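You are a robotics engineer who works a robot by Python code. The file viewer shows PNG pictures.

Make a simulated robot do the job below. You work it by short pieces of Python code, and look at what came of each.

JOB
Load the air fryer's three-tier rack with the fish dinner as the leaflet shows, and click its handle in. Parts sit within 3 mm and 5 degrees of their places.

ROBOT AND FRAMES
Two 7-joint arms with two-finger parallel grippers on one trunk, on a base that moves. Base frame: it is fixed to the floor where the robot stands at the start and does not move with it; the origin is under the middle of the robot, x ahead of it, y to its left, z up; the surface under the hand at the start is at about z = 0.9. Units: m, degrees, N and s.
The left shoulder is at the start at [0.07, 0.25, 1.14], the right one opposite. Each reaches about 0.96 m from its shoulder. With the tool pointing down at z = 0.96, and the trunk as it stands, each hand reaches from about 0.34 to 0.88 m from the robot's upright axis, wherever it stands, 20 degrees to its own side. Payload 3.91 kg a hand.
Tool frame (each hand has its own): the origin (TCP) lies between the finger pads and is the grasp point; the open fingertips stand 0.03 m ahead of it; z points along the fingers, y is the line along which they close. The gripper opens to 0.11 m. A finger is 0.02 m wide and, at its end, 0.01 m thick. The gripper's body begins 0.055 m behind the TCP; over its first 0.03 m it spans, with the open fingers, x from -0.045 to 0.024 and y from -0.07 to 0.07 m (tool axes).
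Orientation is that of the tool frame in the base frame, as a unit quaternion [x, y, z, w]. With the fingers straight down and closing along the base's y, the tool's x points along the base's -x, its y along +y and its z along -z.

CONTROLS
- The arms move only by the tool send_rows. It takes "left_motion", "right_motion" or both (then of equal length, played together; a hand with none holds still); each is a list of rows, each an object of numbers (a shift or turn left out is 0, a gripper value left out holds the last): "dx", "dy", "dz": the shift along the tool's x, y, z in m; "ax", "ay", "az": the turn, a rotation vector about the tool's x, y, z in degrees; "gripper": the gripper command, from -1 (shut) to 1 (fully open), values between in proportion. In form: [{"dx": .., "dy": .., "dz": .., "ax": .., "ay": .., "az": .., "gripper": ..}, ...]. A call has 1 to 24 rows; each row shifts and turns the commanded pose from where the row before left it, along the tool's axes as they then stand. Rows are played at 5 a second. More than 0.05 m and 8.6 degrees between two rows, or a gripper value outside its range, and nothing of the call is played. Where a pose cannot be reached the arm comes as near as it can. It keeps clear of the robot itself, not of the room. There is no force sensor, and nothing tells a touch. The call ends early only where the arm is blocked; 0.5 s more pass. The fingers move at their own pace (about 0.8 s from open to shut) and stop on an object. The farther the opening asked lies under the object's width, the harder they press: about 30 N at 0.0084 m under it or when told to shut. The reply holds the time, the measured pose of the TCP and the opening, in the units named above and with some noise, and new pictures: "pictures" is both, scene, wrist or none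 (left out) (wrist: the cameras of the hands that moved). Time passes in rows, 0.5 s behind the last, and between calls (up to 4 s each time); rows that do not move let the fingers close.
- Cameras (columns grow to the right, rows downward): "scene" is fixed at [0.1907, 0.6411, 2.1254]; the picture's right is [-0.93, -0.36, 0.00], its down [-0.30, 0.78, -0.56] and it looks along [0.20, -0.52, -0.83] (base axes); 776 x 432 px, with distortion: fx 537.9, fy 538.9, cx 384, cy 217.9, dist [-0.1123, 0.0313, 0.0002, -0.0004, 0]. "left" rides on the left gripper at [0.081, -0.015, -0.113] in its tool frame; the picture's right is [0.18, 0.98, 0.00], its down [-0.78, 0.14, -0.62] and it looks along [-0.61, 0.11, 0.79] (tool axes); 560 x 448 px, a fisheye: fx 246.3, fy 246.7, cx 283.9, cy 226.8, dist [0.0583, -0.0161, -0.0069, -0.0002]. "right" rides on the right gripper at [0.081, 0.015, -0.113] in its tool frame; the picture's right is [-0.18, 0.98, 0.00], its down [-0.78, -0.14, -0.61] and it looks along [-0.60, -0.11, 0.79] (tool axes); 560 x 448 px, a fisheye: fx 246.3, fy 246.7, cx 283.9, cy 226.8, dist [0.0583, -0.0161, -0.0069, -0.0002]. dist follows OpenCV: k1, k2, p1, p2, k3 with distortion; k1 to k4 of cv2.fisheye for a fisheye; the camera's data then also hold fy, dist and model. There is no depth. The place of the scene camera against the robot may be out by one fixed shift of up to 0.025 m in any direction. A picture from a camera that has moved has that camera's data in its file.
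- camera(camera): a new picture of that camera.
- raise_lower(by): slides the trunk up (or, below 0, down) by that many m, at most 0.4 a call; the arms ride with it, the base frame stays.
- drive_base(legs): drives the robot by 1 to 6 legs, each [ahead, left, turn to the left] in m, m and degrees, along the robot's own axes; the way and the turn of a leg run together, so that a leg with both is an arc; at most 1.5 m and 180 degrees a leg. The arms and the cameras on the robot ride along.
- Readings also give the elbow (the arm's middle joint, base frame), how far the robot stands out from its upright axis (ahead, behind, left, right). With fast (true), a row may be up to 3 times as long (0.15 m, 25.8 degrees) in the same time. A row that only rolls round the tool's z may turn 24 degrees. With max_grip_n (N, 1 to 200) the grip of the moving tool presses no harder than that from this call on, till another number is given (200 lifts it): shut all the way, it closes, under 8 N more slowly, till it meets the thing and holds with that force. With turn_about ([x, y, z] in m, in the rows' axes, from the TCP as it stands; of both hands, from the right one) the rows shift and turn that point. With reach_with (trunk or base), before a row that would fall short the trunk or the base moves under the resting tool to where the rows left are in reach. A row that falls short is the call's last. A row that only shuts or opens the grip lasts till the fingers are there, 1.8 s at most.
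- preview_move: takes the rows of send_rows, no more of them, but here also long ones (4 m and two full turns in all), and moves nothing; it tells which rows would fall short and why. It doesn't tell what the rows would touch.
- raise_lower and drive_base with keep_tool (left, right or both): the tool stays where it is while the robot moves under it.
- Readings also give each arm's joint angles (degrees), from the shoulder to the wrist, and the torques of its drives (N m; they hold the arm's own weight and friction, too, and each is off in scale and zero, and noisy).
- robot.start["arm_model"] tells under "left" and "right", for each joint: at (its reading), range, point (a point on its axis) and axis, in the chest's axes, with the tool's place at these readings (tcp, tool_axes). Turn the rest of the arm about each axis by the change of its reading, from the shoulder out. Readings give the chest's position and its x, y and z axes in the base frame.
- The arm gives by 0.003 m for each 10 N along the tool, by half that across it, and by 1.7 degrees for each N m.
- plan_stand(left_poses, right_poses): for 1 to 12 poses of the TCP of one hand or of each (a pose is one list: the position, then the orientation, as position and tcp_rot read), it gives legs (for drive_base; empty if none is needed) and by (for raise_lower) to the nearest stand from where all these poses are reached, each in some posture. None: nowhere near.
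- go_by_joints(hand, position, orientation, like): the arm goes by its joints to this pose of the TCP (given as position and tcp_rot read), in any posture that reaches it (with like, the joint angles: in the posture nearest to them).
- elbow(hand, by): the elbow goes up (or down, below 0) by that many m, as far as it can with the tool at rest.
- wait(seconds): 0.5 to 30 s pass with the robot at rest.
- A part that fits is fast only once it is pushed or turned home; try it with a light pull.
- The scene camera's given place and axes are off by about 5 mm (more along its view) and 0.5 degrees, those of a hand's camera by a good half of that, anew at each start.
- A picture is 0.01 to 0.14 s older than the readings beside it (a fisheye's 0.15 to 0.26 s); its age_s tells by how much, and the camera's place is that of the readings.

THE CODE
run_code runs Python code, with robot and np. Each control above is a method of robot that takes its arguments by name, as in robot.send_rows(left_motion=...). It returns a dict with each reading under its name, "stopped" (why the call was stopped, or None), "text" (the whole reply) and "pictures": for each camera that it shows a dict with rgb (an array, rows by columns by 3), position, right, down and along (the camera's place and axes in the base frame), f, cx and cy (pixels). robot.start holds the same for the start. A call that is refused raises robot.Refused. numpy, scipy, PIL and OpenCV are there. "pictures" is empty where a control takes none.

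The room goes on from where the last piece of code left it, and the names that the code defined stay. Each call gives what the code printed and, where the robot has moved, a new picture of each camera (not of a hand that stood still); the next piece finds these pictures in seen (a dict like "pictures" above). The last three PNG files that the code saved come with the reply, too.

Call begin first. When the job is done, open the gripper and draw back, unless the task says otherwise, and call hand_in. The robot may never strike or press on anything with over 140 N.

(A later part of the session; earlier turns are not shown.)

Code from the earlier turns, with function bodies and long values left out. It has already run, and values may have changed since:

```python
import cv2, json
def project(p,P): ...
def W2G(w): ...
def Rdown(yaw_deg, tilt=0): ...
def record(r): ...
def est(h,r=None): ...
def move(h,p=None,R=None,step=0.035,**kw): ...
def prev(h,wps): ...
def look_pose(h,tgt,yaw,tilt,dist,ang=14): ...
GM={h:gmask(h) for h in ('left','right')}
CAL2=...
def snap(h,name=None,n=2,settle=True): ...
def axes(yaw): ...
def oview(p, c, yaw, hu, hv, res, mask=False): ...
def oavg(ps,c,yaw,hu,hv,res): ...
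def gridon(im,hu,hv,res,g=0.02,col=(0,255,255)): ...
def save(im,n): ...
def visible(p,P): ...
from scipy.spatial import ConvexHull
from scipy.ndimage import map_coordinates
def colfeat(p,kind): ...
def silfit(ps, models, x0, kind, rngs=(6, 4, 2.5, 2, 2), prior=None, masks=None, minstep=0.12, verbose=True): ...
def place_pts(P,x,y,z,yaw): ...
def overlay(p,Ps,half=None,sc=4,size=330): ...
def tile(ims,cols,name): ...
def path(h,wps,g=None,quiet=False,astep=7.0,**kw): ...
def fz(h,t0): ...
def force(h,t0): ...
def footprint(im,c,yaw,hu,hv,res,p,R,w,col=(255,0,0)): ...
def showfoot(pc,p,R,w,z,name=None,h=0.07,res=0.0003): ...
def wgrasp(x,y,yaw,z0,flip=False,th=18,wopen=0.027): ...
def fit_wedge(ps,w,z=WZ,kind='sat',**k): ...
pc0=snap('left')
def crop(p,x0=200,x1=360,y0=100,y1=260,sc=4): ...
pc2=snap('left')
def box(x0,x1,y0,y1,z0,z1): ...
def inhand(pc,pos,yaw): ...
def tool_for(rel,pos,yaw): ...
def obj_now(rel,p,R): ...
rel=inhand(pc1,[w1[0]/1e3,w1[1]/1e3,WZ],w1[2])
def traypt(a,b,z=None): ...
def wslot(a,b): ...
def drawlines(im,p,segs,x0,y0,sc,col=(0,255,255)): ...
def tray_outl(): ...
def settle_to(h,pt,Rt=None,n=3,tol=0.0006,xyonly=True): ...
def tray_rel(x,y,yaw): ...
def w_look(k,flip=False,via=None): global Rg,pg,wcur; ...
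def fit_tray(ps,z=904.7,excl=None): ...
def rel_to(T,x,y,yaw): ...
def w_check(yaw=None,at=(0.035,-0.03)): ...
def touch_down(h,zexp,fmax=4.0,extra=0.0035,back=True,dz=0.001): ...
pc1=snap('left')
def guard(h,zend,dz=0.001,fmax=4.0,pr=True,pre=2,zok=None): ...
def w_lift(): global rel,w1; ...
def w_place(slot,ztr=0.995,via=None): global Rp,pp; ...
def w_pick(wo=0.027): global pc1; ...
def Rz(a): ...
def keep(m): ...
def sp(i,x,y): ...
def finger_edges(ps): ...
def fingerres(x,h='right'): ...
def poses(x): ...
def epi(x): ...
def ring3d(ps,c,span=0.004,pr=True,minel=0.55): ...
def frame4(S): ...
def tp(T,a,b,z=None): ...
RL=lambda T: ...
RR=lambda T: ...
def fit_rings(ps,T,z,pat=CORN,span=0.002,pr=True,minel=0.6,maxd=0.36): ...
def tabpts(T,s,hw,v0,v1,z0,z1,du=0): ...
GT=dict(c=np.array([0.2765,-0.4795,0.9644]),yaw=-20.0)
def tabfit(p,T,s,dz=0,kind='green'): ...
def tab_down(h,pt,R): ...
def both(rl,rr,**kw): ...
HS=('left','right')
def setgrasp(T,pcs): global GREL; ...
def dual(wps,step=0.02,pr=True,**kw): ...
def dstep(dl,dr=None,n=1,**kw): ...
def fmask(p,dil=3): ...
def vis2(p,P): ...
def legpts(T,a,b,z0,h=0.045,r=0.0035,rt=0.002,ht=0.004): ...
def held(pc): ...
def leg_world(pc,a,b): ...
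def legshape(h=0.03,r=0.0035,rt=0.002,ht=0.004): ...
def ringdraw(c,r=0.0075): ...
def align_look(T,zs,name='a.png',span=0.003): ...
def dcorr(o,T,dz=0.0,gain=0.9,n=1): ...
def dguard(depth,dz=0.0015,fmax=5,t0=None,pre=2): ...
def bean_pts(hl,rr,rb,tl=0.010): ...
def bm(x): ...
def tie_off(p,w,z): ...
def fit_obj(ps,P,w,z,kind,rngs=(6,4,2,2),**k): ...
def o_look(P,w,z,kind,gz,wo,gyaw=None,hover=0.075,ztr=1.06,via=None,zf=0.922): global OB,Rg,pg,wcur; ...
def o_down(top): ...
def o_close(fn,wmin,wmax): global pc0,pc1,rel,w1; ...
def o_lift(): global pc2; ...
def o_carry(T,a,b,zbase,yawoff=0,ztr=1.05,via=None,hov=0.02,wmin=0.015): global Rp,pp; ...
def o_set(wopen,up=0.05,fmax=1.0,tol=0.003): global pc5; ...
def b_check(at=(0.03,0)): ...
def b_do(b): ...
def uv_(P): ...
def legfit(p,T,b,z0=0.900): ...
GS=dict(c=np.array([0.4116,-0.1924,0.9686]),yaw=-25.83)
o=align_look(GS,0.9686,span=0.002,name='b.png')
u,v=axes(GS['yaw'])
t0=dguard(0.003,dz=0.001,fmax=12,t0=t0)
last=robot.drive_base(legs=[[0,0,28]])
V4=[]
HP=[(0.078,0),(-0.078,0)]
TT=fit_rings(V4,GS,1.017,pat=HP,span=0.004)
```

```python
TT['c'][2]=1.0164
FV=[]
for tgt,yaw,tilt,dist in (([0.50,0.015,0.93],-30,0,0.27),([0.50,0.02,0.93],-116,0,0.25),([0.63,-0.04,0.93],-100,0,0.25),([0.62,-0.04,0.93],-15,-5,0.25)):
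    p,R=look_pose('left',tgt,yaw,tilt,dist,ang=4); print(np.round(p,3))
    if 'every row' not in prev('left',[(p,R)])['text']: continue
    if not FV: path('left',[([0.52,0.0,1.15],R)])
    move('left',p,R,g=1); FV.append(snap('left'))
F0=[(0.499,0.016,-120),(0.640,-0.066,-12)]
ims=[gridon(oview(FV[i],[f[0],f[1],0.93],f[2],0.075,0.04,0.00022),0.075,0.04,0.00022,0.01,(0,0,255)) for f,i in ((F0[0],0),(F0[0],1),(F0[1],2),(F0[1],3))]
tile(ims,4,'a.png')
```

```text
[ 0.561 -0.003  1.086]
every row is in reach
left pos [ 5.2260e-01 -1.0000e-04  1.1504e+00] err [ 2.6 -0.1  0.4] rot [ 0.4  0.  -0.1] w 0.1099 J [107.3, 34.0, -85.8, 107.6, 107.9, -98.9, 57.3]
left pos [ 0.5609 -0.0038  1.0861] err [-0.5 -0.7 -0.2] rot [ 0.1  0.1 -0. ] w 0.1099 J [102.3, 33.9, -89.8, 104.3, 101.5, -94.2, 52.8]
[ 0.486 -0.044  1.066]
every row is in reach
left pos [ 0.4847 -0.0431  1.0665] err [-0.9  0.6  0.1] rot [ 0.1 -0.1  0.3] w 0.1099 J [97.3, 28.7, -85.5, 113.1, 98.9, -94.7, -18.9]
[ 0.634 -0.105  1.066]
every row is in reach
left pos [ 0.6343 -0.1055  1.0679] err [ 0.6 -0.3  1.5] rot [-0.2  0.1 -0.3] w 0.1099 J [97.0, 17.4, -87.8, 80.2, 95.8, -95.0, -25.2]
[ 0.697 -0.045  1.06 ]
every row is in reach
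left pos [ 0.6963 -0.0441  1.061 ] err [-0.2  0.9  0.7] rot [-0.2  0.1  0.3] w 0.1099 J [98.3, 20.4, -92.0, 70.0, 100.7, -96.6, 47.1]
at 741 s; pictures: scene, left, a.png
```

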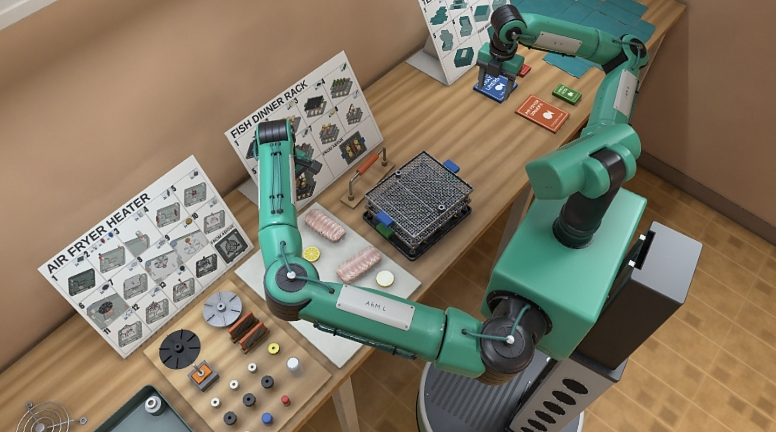

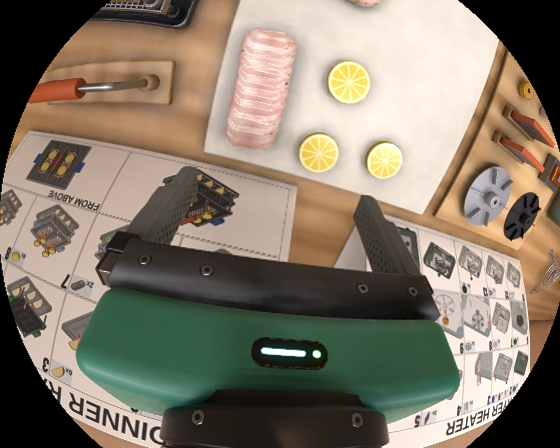

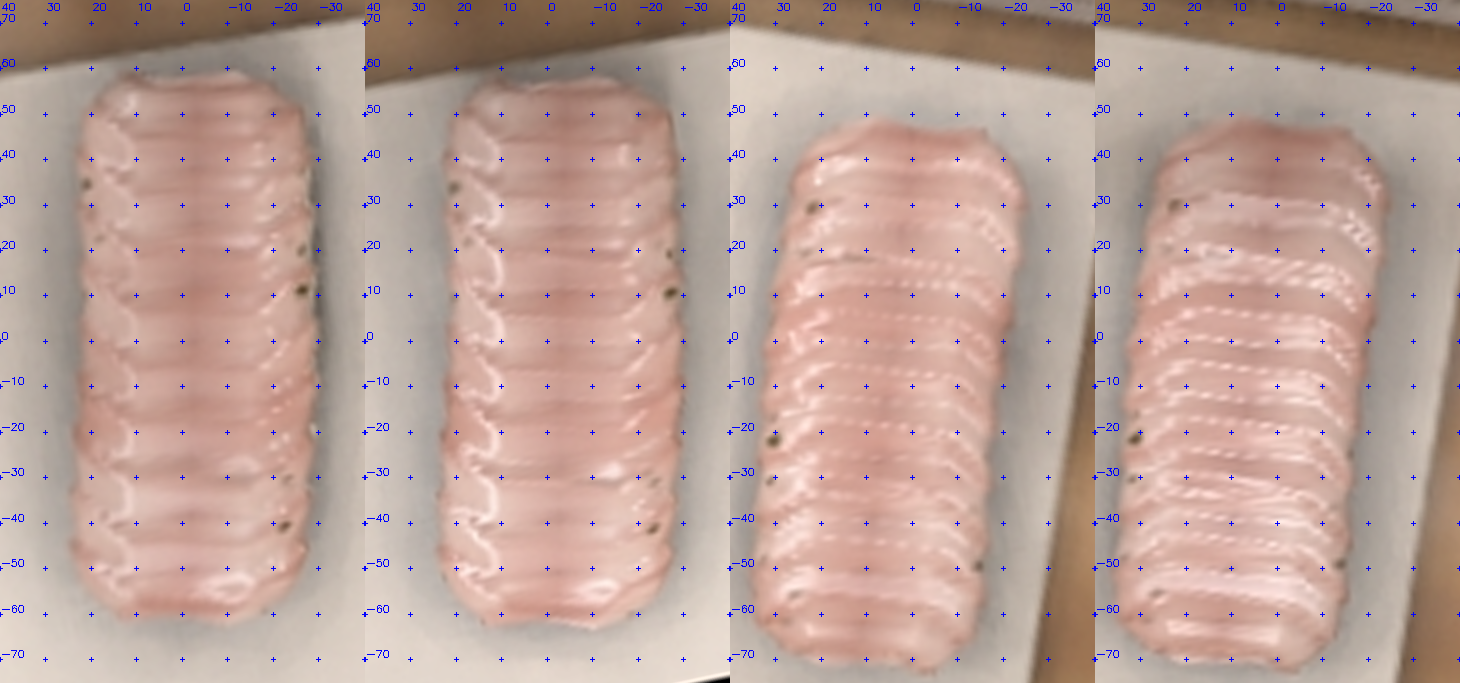

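```python
def rrect(a,b,r,z,n=5):
    P=[]
    for sx,sy,a0 in ((1,1,0),(-1,1,90),(-1,-1,180),(1,-1,270)):
        t=np.radians(a0+np.linspace(0,90,n)); P.append(np.c_[sx*(a-r)+r*np.cos(t),sy*(b-r)+r*np.sin(t),np.full(n,z)])
    return np.vstack(P)
def fillet_pts(a,b,r,h,ta,tb,hm):
    return np.vstack([rrect(a,b,r,0),rrect(a,b,r,hm),rrect(a-0.4*ta,b-0.4*tb,r*0.9,hm+0.7*(h-hm)),rrect(a-ta,b-tb,r*0.7,h)])/1e3
Fi=np.array([[499+axes(-120)[0][0]*-2+axes(-120)[1][0]*-2,16+axes(-120)[0][1]*-2+axes(-120)[1][1]*-2,59.5],[640+axes(-12)[0][0]*-13+axes(-12)[1][0]*7,-66+axes(-12)[0][1]*-13+axes(-12)[1][1]*7,-18]])
def fm(x):
    P=fillet_pts(*x[:7]); return [place_pts(P,w[0]/1e3,w[1]/1e3,0.9108,w[2]) for w in x[7:].reshape(-1,3)]
x0=np.r_[60,25.5,16,22,4,7,10,Fi.ravel()]
views=FV+[CAL2[i] for i in (0,1,2,3,4,5,6,7,8,9)]
xf=silfit(views,fm,x0,'pink',rngs=(4,3,2,2),prior=lambda x:(x[:7]-x0[:7])*0.3); print(np.round(xf,1))
FP=fillet_pts(*xf[:7]); FZ=0.9108
FIL=np.array([fit_obj(FV,FP,w,FZ,'pink',rngs=(3,2,2)) for w in xf[7:].reshape(-1,3)]); print(FIL)
Ps=fm(xf)
tile([overlay(views[i],[Ps[k]]) for k,i in ((0,0),(0,1),(0,4),(0,12),(1,2),(1,3),(1,7),(1,12))],4,'a.png')
T64=np.linspace(0,2*np.pi,40,endpoint=False); C64=np.c_[np.cos(T64),np.sin(T64),0*T64]
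def lemon_pts(r,h): return np.vstack([C64*r,C64*r+[0,0,h]])/1e3
L0=np.array([[421,31],[632,32],[712,-3],[722,77]],float)
def lm(x): 
    P=lemon_pts(x[0],x[1]); return [P+[w[0]/1e3,w[1]/1e3,x[2]/1e3] for w in x[3:].reshape(-1,2)]
xl=silfit(views,lm,np.r_[22,9,910.5,L0.ravel()],'yel',rngs=(6,4,3,2,2)); print(np.round(xl,1))
Ps=lm(xl)
tile([overlay(views[i],[Ps[k]]) for k,i in ((0,0),(0,7),(1,2),(1,4),(2,3),(2,12),(3,3),(3,5))],4,'b.png')
```

```text
n 3072 med px 0.63
[ 58.1  25.   19.5  17.2  -1.7  -0.8  20.  497.3  18.8  58.9 630.1 -57.7
 -17.8]
n 406 med px 0.62
n 572 med px 0.54
[[497.36109515  18.85398996  59.32824495]
 [630.14618725 -57.64088149 -17.81877046]]
n 2307 med px 0.35
[ 2.330e+01  7.000e-01  9.148e+02  4.220e+02  3.230e+01  6.266e+02
  3.260e+01  7.021e+02 -1.100e+00  7.139e+02  7.640e+01]
at 741 s; pictures: a.png, b.png
```

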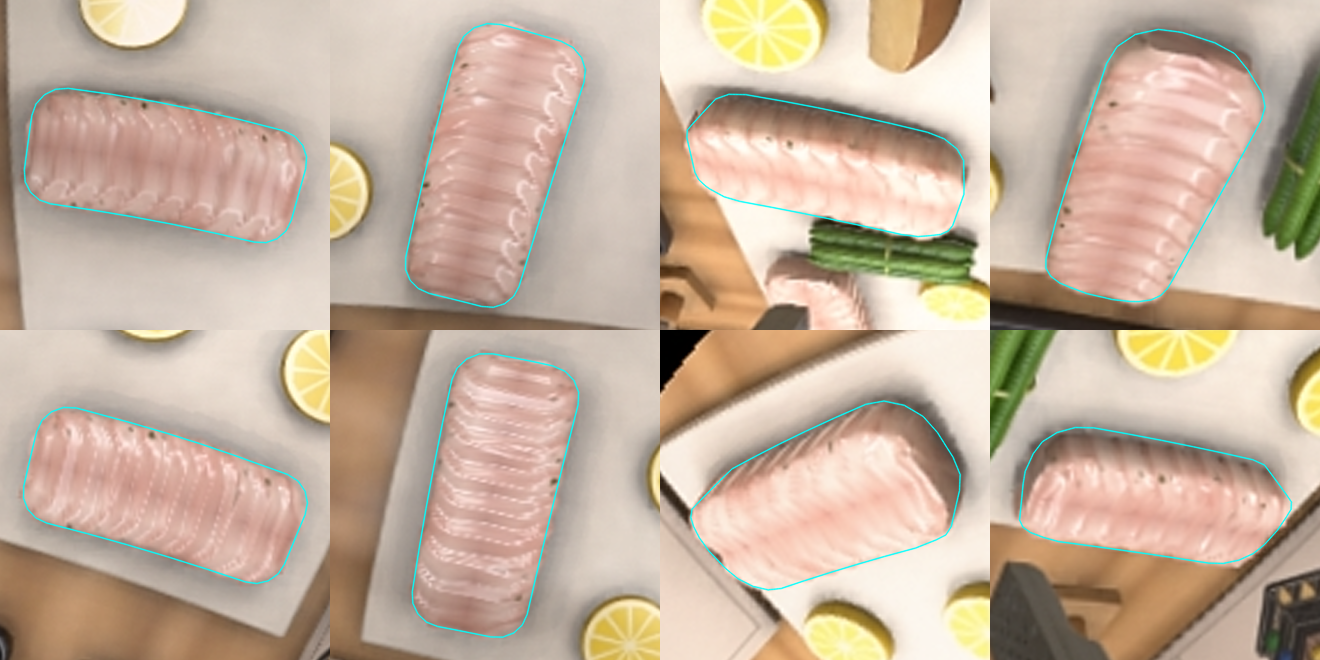

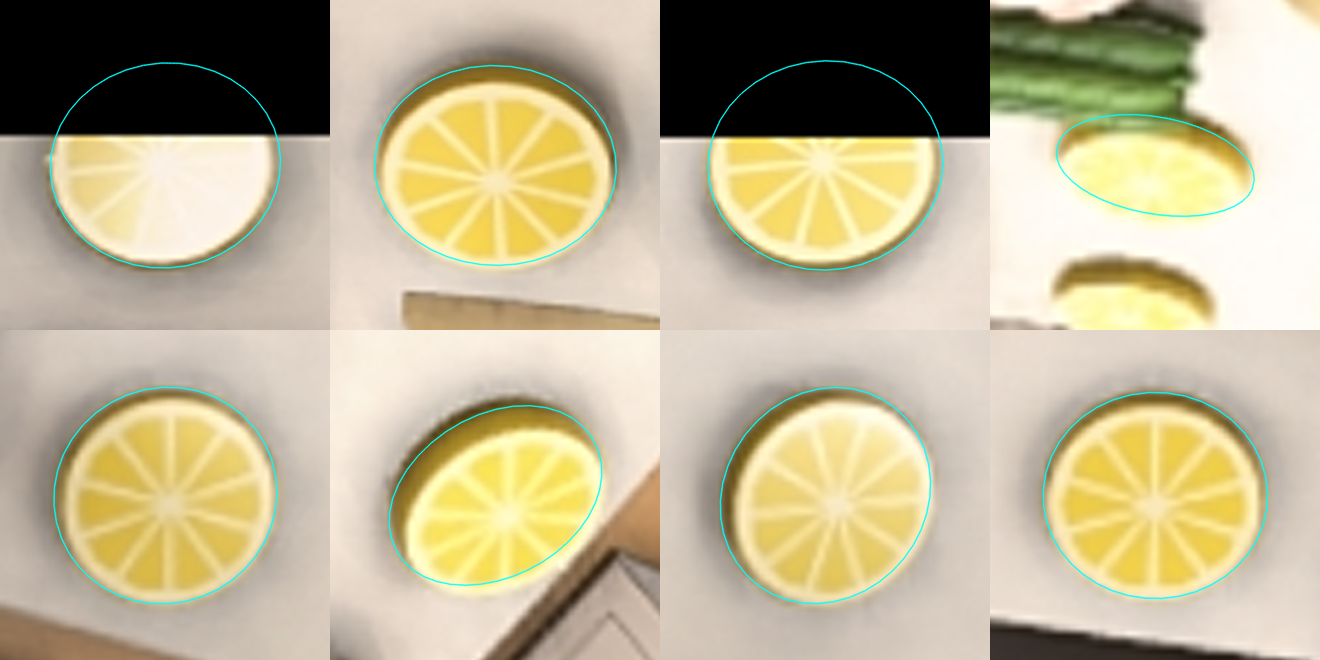

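```python
xf[3]=21; xf[4]=2; xf[5]=3; xf[6]=16; xf[0]=59.0; xf[1]=25.3; xf[2]=18
FP=fillet_pts(*xf[:7])
FIL=np.array([fit_obj(FV,FP,w,FZ,'pink',rngs=(3,2,2)) for w in FIL]); print(FIL)
pc=o_look(FP,FIL[1],FZ,'pink',0.944,0.062,ztr=1.07,hover=0.085)
```

```text
n 347 med px 0.81
n 509 med px 0.66
[[495.92805428  17.8812083   60.28459708]
 [631.19120461 -58.11014215 -17.42025137]]
left pos [ 0.631  -0.0572  1.0268] err [-0.2  0.9 -2.2] rot [ 0.1 -0.2  0.2] w 0.1099 J [96.6, 24.3, -92.7, 87.9, 95.5, -90.2, 58.2]
n 154 med px 0.93
[629.9 -56.8 -17.7] [631.2 -58.1 -17.4]
at 743 s; pictures: scene, left, a.png
```

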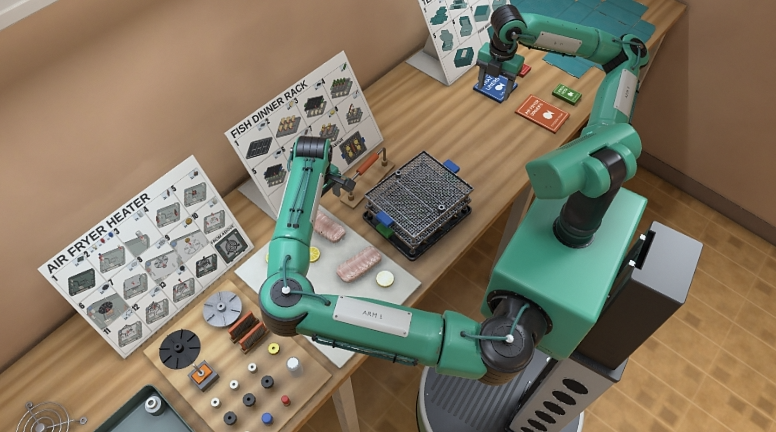

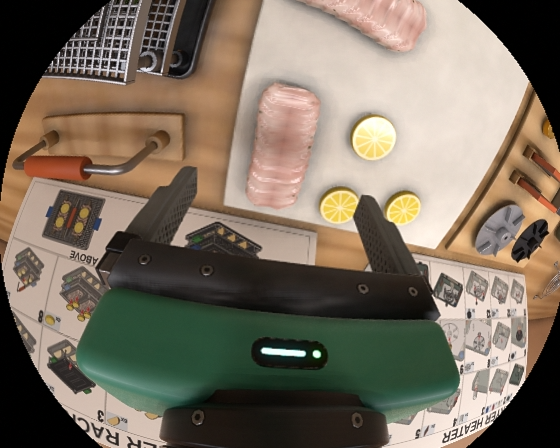

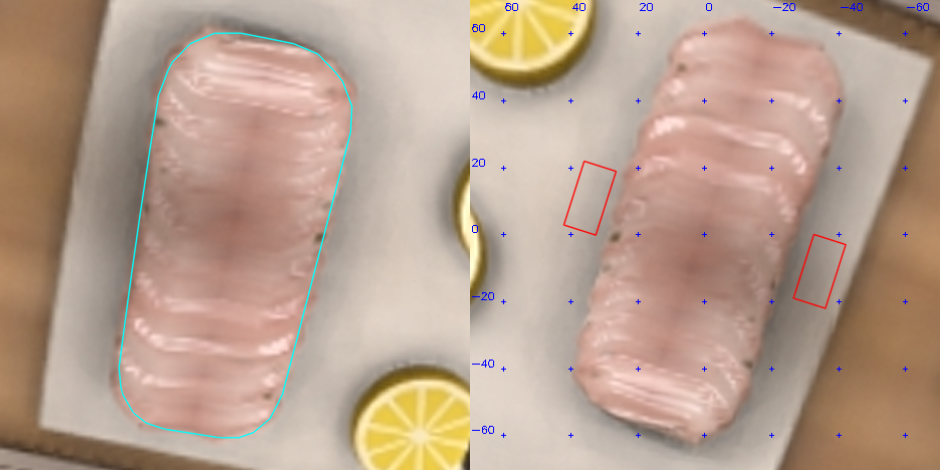

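```python
def pinkf(p):
    if '_fpk' not in p:
        f=cv2.GaussianBlur(p['rgb'].astype(np.float32),(0,0),0.6); p['_fpk']=((f[...,0]-f[...,1])-0.75*(f[...,1]-f[...,2]))/(f.mean(2)+10)*10
    return p['_fpk']
tile([np.dstack([np.clip(128+pinkf(p)[:260]*80,0,255).astype(np.uint8)]*3) for p in (FV[0],FV[3],pc,CAL2[1])],2,'a.png')
for p in (FV[0],FV[3],pc,CAL2[1]):
    print([round(float(map_coordinates(pinkf(p),project(p,P)[::-1,None],order=1)[0]),2) for P in ([0.63,-0.057,0.93],[0.497,0.018,0.93],[0.57,0.03,0.91],[0.58,-0.12,0.9])])
```

```text
[2.31, 2.27, 0.18, 1.0]
[1.94, 0.0, 0.14, 0.88]
[2.53, 0.0, 0.15, 1.07]
[1.64, 1.97, -6.75, 1.06]
at 743 s; pictures: a.png
```

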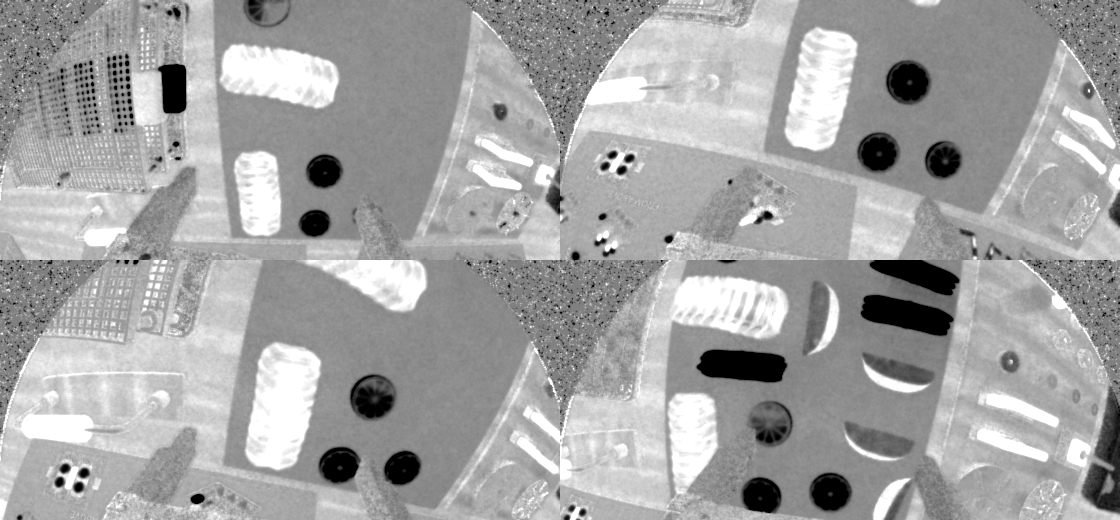

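```python
_colfeat=colfeat
def colfeat(p,kind):
    if kind=='pk':
        if '_fpk2' not in p: p['_fpk2']=np.clip(pinkf(p),0.1,1.3)
        return p['_fpk2']
    return _colfeat(p,kind)
views=FV+[pc]+[CAL2[i] for i in range(10)]
gx,gy,gz=np.meshgrid(np.arange(-66,66.1,0.75),np.arange(-31,31.1,0.75),np.arange(0.3,32,1.0),indexing='ij'); G=np.c_[gx.ravel(),gy.ravel(),gz.ravel()]/1e3
def carve(poses):
    votes=np.zeros(len(G)); 
    for w in poses:
        P=place_pts(G,w[0]/1e3,w[1]/1e3,0.9105,w[2])
        for p in views:
            uv=project(p,P); ui=uv.round().astype(int); ok=(ui[:,0]>1)&(ui[:,0]<558)&(ui[:,1]>1)&(ui[:,1]<446); ok[ok]=GM['left'][ui[ok,1],ui[ok,0]]>0
            f=map_coordinates(pinkf(p),[uv[ok,1],uv[ok,0]],order=1)
            votes[ok]+=(f<0.6)&(f>-0.15)
    return G[votes<=1]
FIL=np.array([fit_obj(FV,FP,w,FZ,'pk',rngs=(3,2,2)) for w in FIL]); print(FIL)
H=carve(FIL)
for z0 in (0,5,10,15,18,21,24):
    s=H[np.abs(H[:,2]*1e3-z0-0.3)<0.6]
    if len(s): print(z0,np.round(s.min(0)*1e3,1)[:2],np.round(s.max(0)*1e3,1)[:2],np.round(s.mean(0)*1e3,1)[:2])
occ=np.zeros(gx.shape[:2]); 
for q in H: 
    i,j=int(round((q[0]*1e3+66)/0.75)),int(round((q[1]*1e3+31)/0.75)); occ[i,j]=max(occ[i,j],q[2]*1e3)
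save(cv2.resize(np.clip(occ[::-1,::-1]*8,0,255).astype(np.uint8),None,fx=4,fy=4,interpolation=cv2.INTER_NEAREST),'a.png')
```

```text
n 317 med px 0.81
n 434 med px 0.82
[[495.02878031  17.71018528  60.5465098 ]
 [631.77352646 -58.03493183 -17.22274093]]
0 [-60.  -25.8] [60.8 23. ] [-4.2  6.9]
5 [-61.5 -28. ] [62.2 26.8] [-4.   5.5]
10 [-61.5 -28. ] [61.5 26.8] [-4.9  3.9]
15 [-60. -28.] [59.2 26.8] [-3.3  2.2]
18 [-59.2 -27.2] [58.5 26.8] [-2.9  1.5]
21 [-57.8 -26.5] [57.8 25.2] [-2.6  0.6]
24 [-57.  -25.8] [51. 23.] [-4.4  2. ]
at 743 s; pictures: a.png
```

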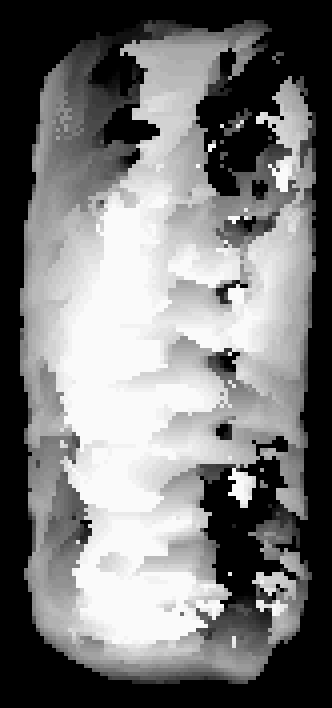

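```python
def fil_mask(p,w):
    P=place_pts(FP*[1.12,1.22,1.25],w[0]/1e3,w[1]/1e3,0.910,w[2]); uv=project(p,P)
    S=4; roi=np.zeros((448*S,560*S),np.uint8); cv2.fillConvexPoly(roi,cv2.convexHull(((uv+0.5)*S).astype(np.int32)),1)
    f=cv2.resize(pinkf(p),None,fx=S,fy=S,interpolation=cv2.INTER_LINEAR)
    m=(((f>0.7)|(f<-0.2))&(roi>0)).astype(np.uint8)
    cs,_=cv2.findContours(cv2.morphologyEx(m,cv2.MORPH_CLOSE,np.ones((9,9),np.uint8)),cv2.RETR_EXTERNAL,cv2.CHAIN_APPROX_NONE)
    out=np.zeros_like(m)
    if cs: cv2.fillConvexPoly(out,cv2.convexHull(max(cs,key=cv2.contourArea)),1)
    return out
views=FV+[pc]+[CAL2[i] for i in (1,2,4,5,8,9)]
FM={(k,i):fil_mask(p,w) for k,w in enumerate(FIL) for i,p in enumerate(views) if visible(p,place_pts(FP,w[0]/1e3,w[1]/1e3,0.91,w[2]))}
print(list(FM))
def carve(poses):
    votes=np.zeros(len(G))
    for (k,i),m in FM.items():
        w=poses[k]; uv=((project(views[i],place_pts(G,w[0]/1e3,w[1]/1e3,0.9105,w[2]))+0.5)*4).astype(int)
        ok=(uv[:,0]>=0)&(uv[:,0]<2240)&(uv[:,1]>=0)&(uv[:,1]<1792); votes[ok]+=m[uv[ok,1],uv[ok,0]]==0
    return G[(votes<=1)&(G[:,2]<0.0225)]
for it in range(3):
    H=carve(FIL); c=(H.min(0)+H.max(0))/2; c[2]=0
    FH=H[ConvexHull(H).vertices]-c
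    print('extent',np.round((H.max(0)-H.min(0))*1e3,1),'centre',np.round(c*1e3,1))
    FIL=np.array([fit_obj([views[i] for (kk,i) in FM if kk==k],FH,w,0.9105,'pk',rngs=(3,2,2)) for k,w in enumerate(FIL)]); print(np.round(FIL,1))
for z0 in (0,5,10,15,18,21):
    s=H[np.abs(H[:,2]*1e3-z0-0.3)<0.6]-c
    if len(s): print(z0,np.round(s.min(0)*1e3,1)[:2],np.round(s.max(0)*1e3,1)[:2],np.round(s.mean(0)*1e3,1)[:2])
s=H[np.abs(H[:,2]-0.0103)<0.004][:,:2]; ev=np.linalg.eigh(np.cov(s.T))[1][:,1]; print('axis tilt',np.degrees(np.arctan(ev[1]/ev[0])))
for (k,i) in FM: print(k,i,np.round(fit_obj([views[i]],FH,FIL[k],0.9105,'pk',rngs=(3,2),verbose=False)-FIL[k],1))
tile([overlay(views[i],[place_pts(FH,FIL[k,0]/1e3,FIL[k,1]/1e3,0.9105,FIL[k,2])]) for (k,i) in list(FM)[:12]],4,'a.png')
```

```text
[(0, 0), (0, 1), (0, 5), (0, 7), (0, 8), (0, 9), (0, 10), (1, 0), (1, 1), (1, 2), (1, 3), (1, 4), (1, 6), (1, 7), (1, 9), (1, 10)]
extent [125.2  56.2  22. ] centre [ 0.4 -1.4  0. ]
n 1070 med px 0.6
n 1246 med px 0.51
[[497.8  18.9  59.8]
 [631.6 -58.9 -17.1]]
extent [126.   56.2  22. ] centre [-0.8  0.1  0. ]
n 1099 med px 0.65
n 1267 med px 0.46
[[497.8  19.   59.7]
 [630.9 -58.4 -17.1]]
extent [125.2  56.2  22. ] centre [-0.4  0.1  0. ]
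n 1094 med px 0.64
n 1274 med px 0.43
[[497.7  19.2  59.6]
 [630.7 -58.2 -17.2]]
0 [-58.9 -28.1] [59.6 27.4] [-0.6 -0.9]
5 [-61.1 -27.4] [61.9 28.1] [-0.4 -0.2]
10 [-62.6 -27.4] [62.6 28.1] [-0.4  0. ]
15 [-61.9 -27.4] [61.1 28.1] [-0.5  0.2]
18 [-61.1 -26.6] [60.4 28.1] [-0.6  0.4]
21 [-60.4 -25.9] [59.6 27.4] [-0.8  0.6]
axis tilt -0.4037241934811657
0 0 [ 0.4 -0.6  0.4]
0 1 [0.3 0.4 0.2]
0 5 [ 0.3 -1.7  2. ]
0 7 [-0.1  0.1 -0.1]
0 8 [ 0.4  0.2 -0.1]
0 9 [-0.8 -2.  -0.7]
0 10 [-0.2  0.2 -0.1]
1 0 [ 0.3 -0.8 -0.2]
1 1 [0.3 0.4 0.3]
1 2 [-0.5 -0.4 -0.1]
1 3 [ 0.   0.1 -0.2]
1 4 [ 0.3  0.2 -0.1]
1 6 [-0.1  0.2  0.2]
1 7 [0.  0.1 0. ]
1 9 [-0.  -2.5  1.2]
1 10 [0.  0.  0.3]
at 743 s; pictures: a.png
```

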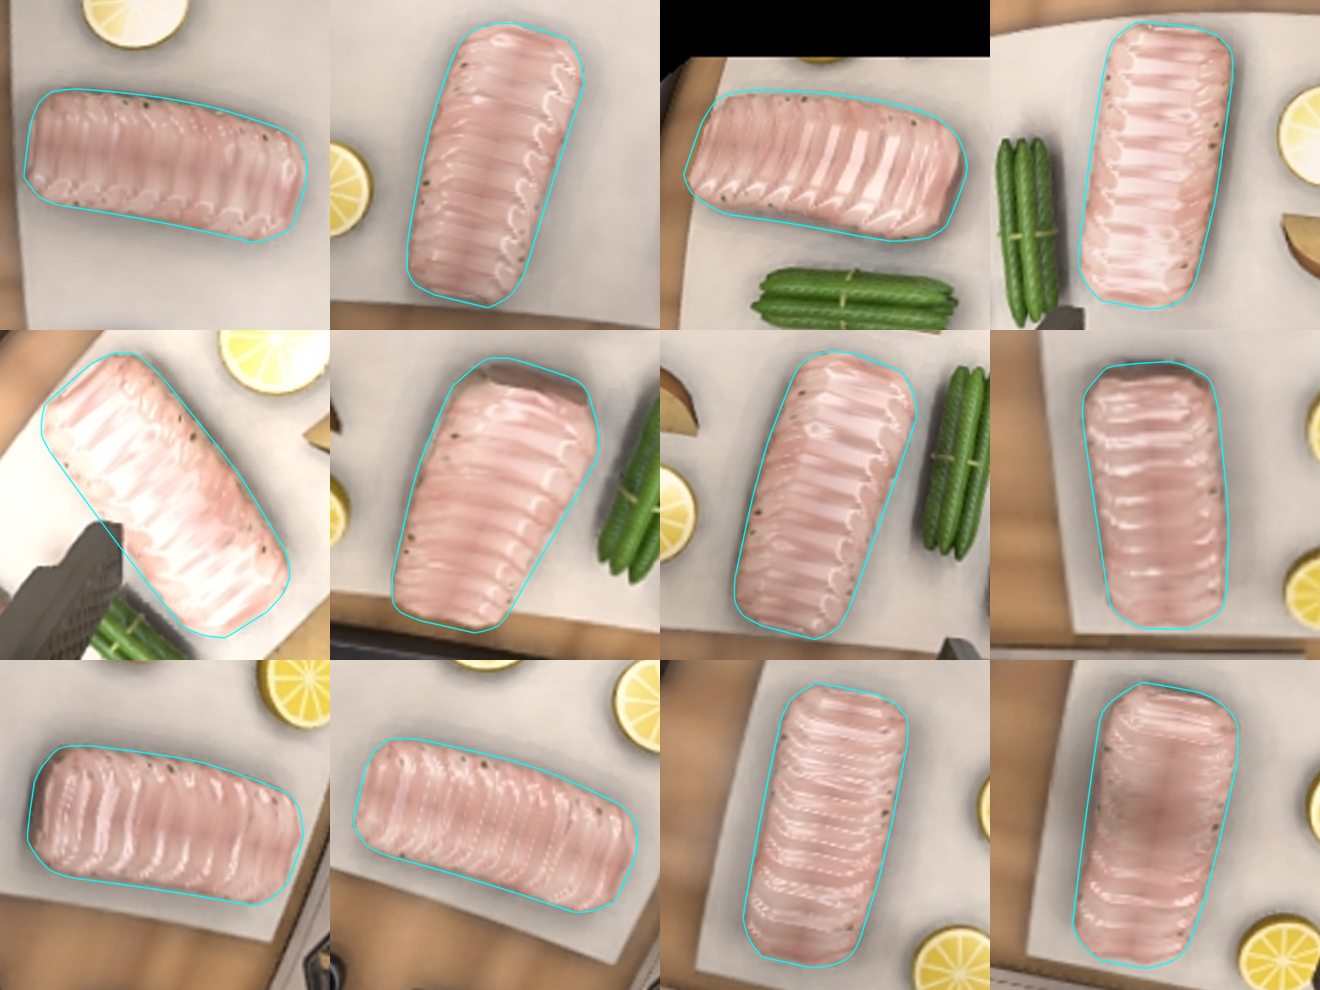

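```python
FH=Rz(0.4).apply(FH); FIL[:,2]-=0.4; FZ=0.9105
OB=dict(P=FH,z=FZ,kind='pk',wo=0.062); wcur=FIL[1].copy()
pg=np.array([wcur[0]/1e3,wcur[1]/1e3,0.944]); Rg=Rdown(wcur[2])
o_down(0.935); o_close(8,0.044,0.058); o_lift()
save(np.hstack([crop(p,190,370,80,260,sc=2.5) for p in (pc0,pc1,pc2)]),'c.png')
```

```text
left width 0.0619
guard 973.2/973.0:0.0 969.2/969.5:0.0 965.2/966.2:-0.4 961.2/961.7:0.0 957.2/956.7:0.2 953.2/953.3:0.2 949.2/949.6:-0.1 945.2/945.7:-0.1 944.0/944.2:0.1
left width 0.0547
n 108 med px 0.63
[630.8 -58.3 -17.4]
in hand [-0.8  0.4 33.9] [-179.8    0.2  179.7]
0.0547
at 756 s; pictures: scene, left, b.png, c.png
```

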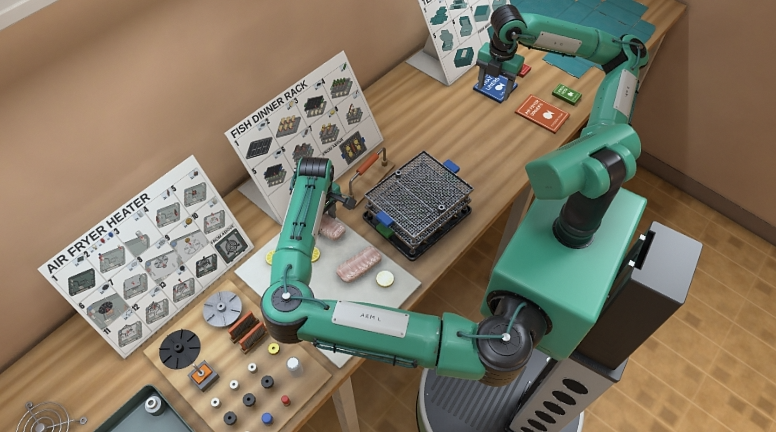

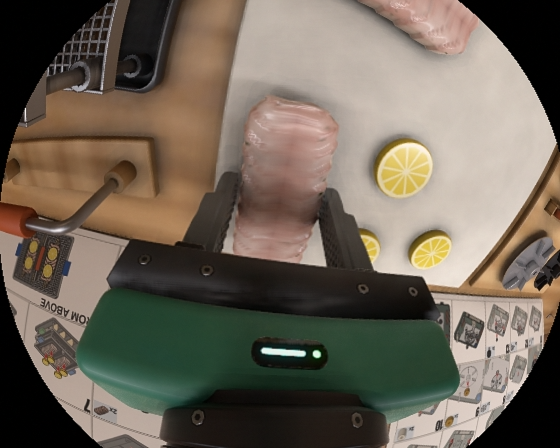

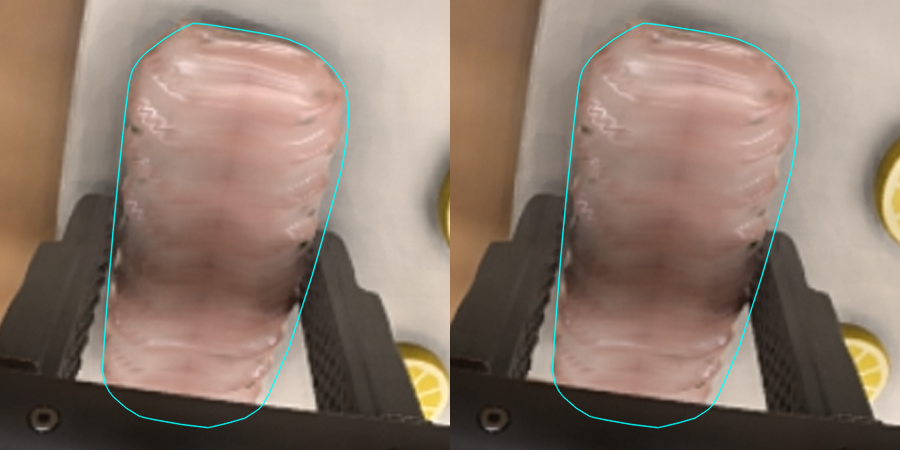

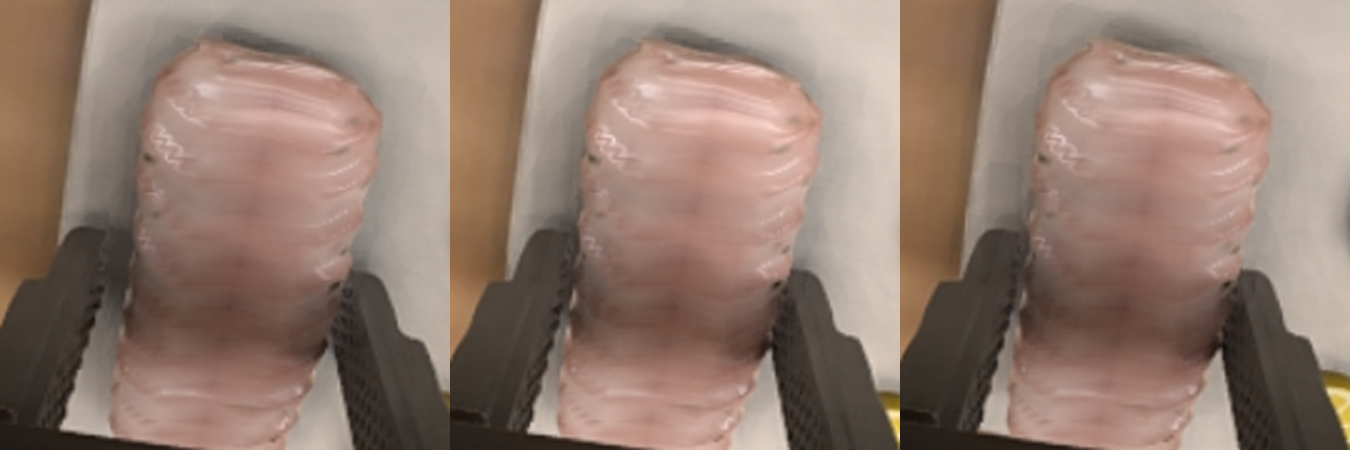

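```python
rel=(np.array([rel[0][0],0.0002,rel[0][2]]),rel[1])
ZT=1.001
TT=dict(c=np.array([0.4113,-0.1928,1.0164]),yaw=-25.9)
o_carry(TT,0,-0.05,ZT,ztr=1.10,wmin=0.045,hov=0.025)
pc=snap('left'); T=fit_rings([pc],TT,1.0164,pat=HP,minel=0.5)
o_set(0.062,up=0.05)
FD=[-0.05]
def f_check(at=(0.03,0),yaw=None,name='c.png'):
    move('left',tp(TT,at[0],at[1],1.15),Rdown(TT['yaw'] if yaw is None else yaw),g=1,quiet=True)
    pc=snap('left'); T=fit_rings([pc],TT,1.0164,pat=HP); Ps=[]
    for b in FD:
        t=tp(T,0,b); w=fit_obj([pc],FH,[t[0]*1e3,t[1]*1e3,T['yaw']],ZT,'pk',rngs=(4,3,2,2),verbose=False)
        print(b,'error u,v,yaw',np.round(rel_to(T,w[0]/1e3,w[1]/1e3,w[2])-[0,b*1e3,0],1)); Ps.append(place_pts(FH,w[0]/1e3,w[1]/1e3,ZT,w[2]))
    save(np.hstack([gridon(oview(pc,tp(T,0,0,1.012),T['yaw'],0.10,0.13,0.0003),0.10,0.13,0.0003)[:667],overlay(pc,Ps,size=667)]),name)
    return pc,T
pc,T=f_check()
```

```text
every row is in reach
left pos [ 0.3885 -0.239   1.0595] err [-0.3 -1.4 -0.4] rot [-0.4 -0.3  0.5] w 0.0547 J [101.3, -1.4, -88.9, 97.2, 101.0, -88.9, 84.9]
[ 410.34 -191.81  -26.54] {(0, 1): (0.0, -0.0)}
guard 1039.7/1040.7:0.0 1038.7/1039.0:0.0 1037.7/1037.5:0.4 1036.7/1037.7:0.6 1035.7/1036.5:0.9 1034.7/1036.9:3.4 1033.7/1036.5:6.9
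at release [0.8 0.1 2.1] 6.9
left width 0.0615
[ 411.89 -191.8   -25.91] {(0, 0): (0.6, -0.2), (0, 1): (-0.3, 0.2)}
-0.05 error u,v,yaw [-0.2 -0.8  0.9]
at 771 s; pictures: scene, left, c.png
```

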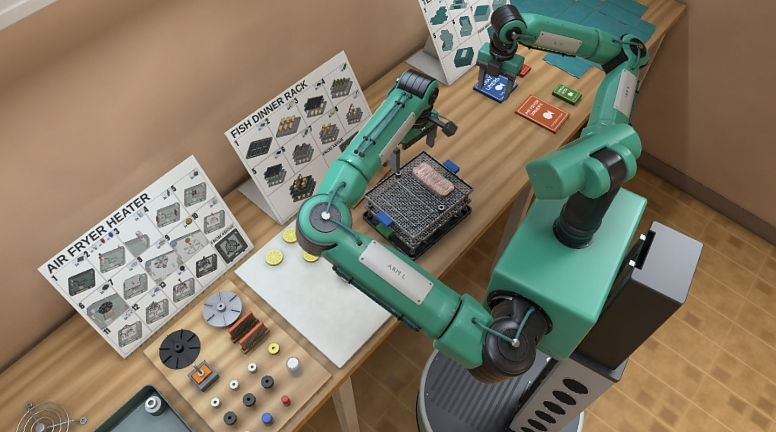

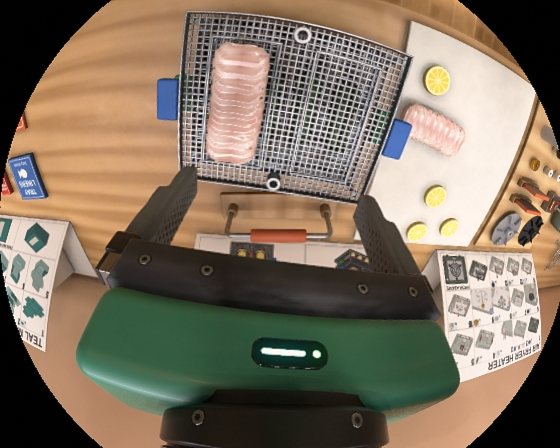

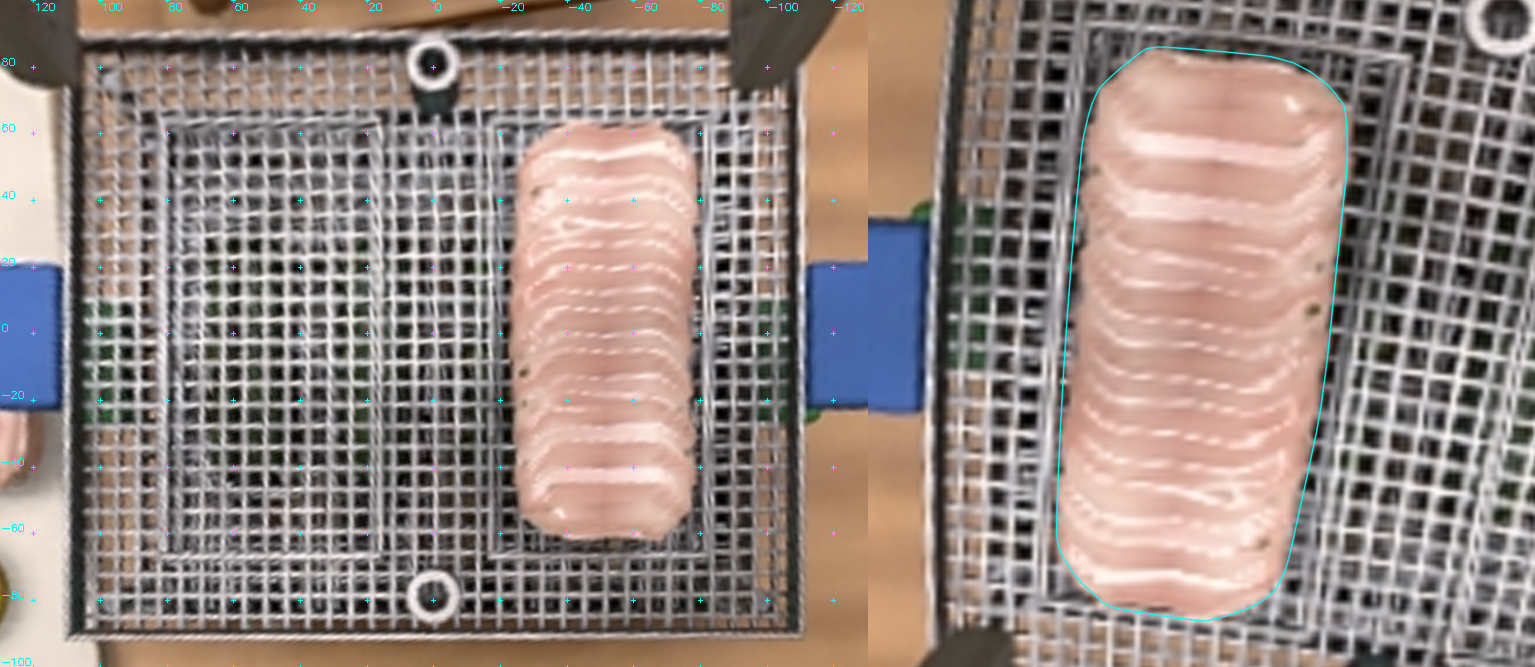

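```python
TT['c']=np.array([0.4113,-0.1923,1.0164])
pc=o_look(FH,FIL[0],FZ,'pk',0.944,0.064,gyaw=FIL[0,2]-180,ztr=1.13,hover=0.09,via=[([0.49,-0.02,1.14],Rdown(-80))])
```

```text
left pos [0.4984 0.0176 1.0333] err [ 0.7 -1.6 -0.7] rot [-0.2  0.1  0.1] w 0.1096 J [94.3, 38.2, -86.1, 117.7, 96.1, -94.1, -28.9]
n 161 med px 0.93
[497.5  18.   59.2] [497.7  19.2  59.2]
at 776 s; pictures: scene, left, a.png
```

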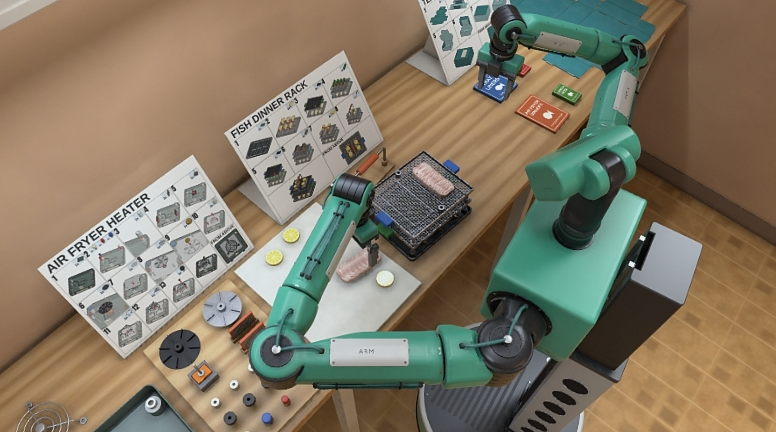

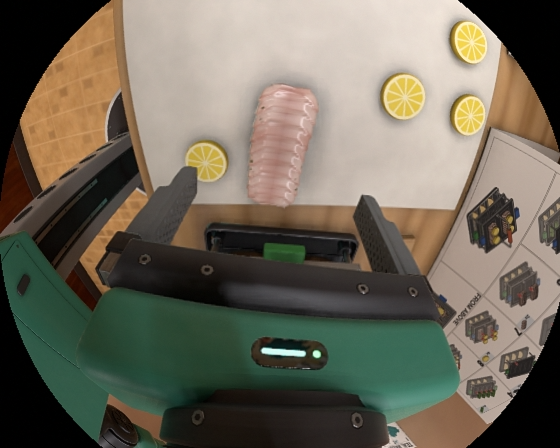

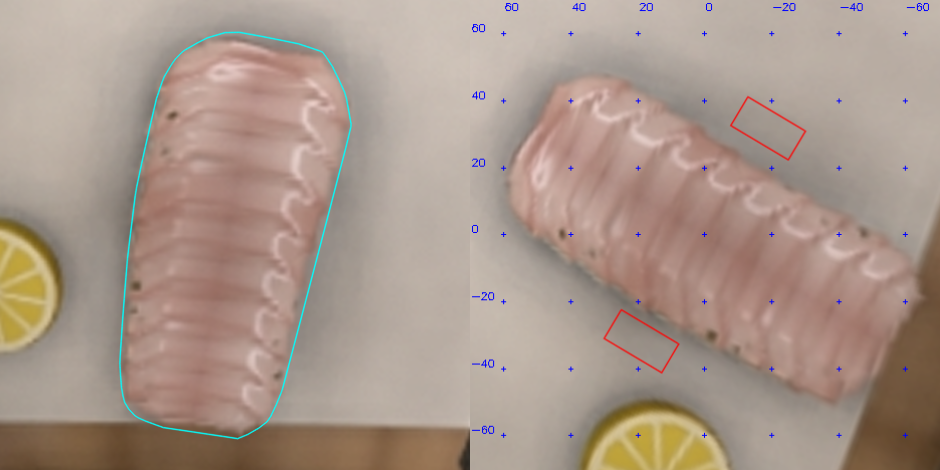

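```python
wcur=np.array([497.6,18.5,59.2]); pg[:2]=wcur[:2]/1e3
o_down(0.935); o_close(10,0.044,0.058)
r0=inhand(pc1,[wcur[0]/1e3,wcur[1]/1e3,FZ],wcur[2]); print(r0[0],rel[0])
rel=(np.array([0.7*r0[0][0]+0.3*rel[0][0],0.0,rel[0][2]]),rel[1])
o_lift()
R0=est('left')[1]
o_carry(TT,0,0.05,ZT+0.001,ztr=1.10,wmin=0.045,hov=0.025,via=[([0.49,0.0,1.10],Rz(-45)*R0)])
pc=snap('left'); T=fit_rings([pc],TT,1.0164,pat=HP,minel=0.5)
o_set(0.062,up=0.06); FD.append(0.05)
path('left',[(tp(TT,0.0,0.03,1.15),Rdown(-200)),(tp(TT,0.0,0.0,1.15),Rdown(-116))],g=1)
pcA=snap('left')
pc,T=f_check()
```

```text
left width 0.0641
guard 972.1/972.3:0.0 968.1/968.7:0.0 964.1/963.8:0.5 960.1/961.1:1.1 956.1/957.1:-0.1 952.1/953.0:0.1 948.1/948.4:-0.0 944.1/944.3:0.4 944.0/944.4:0.1
left width 0.055
n 120 med px 0.79
[496.9  18.1  57.7]
in hand [-0.7 -0.1 34.4] [-179.9    0.2    1.3]
[-1.41143324e-05  3.32434729e-04  3.43634869e-02] [-6.84418228e-04 -7.07257080e-05  3.43645887e-02]
0.0547
every row is in reach
left pos [ 0.4329 -0.1478  1.0614] err [-0.6 -0.4  0. ] rot [-0.1 -0.1  0.4] w 0.0547 J [94.4, 12.2, -81.7, 106.8, 96.7, -97.4, -97.1]
[ 411.89 -193.08  -26.51] {(0, 0): (0.0, -0.0)}
guard 1041.9/1041.3:0.0 1040.9/1040.3:0.0 1039.9/1040.2:0.3 1038.9/1038.5:0.2 1037.9/1037.4:-0.0 1036.9/1037.4:-0.8 1035.9/1036.6:1.8
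at release [-0.6 -0.6  0.7] 1.8
left width 0.0614
left pos [ 0.4127 -0.1924  1.15  ] err [ 1.4 -0.1  0. ] rot [0.1 0.1 0.5] w 0.1100 J [112.4, 5.8, -87.5, 97.9, 112.6, -91.4, -10.6]
[ 411.33 -191.67  -26.05] {(0, 0): (0.5, -0.2), (0, 1): (-0.3, 0.1)}
-0.05 error u,v,yaw [-0.3 -0.9  1. ]
0.05 error u,v,yaw [ 0.7 -0.8  0.5]
at 814 s; pictures: scene, left, b.png, c.png
```

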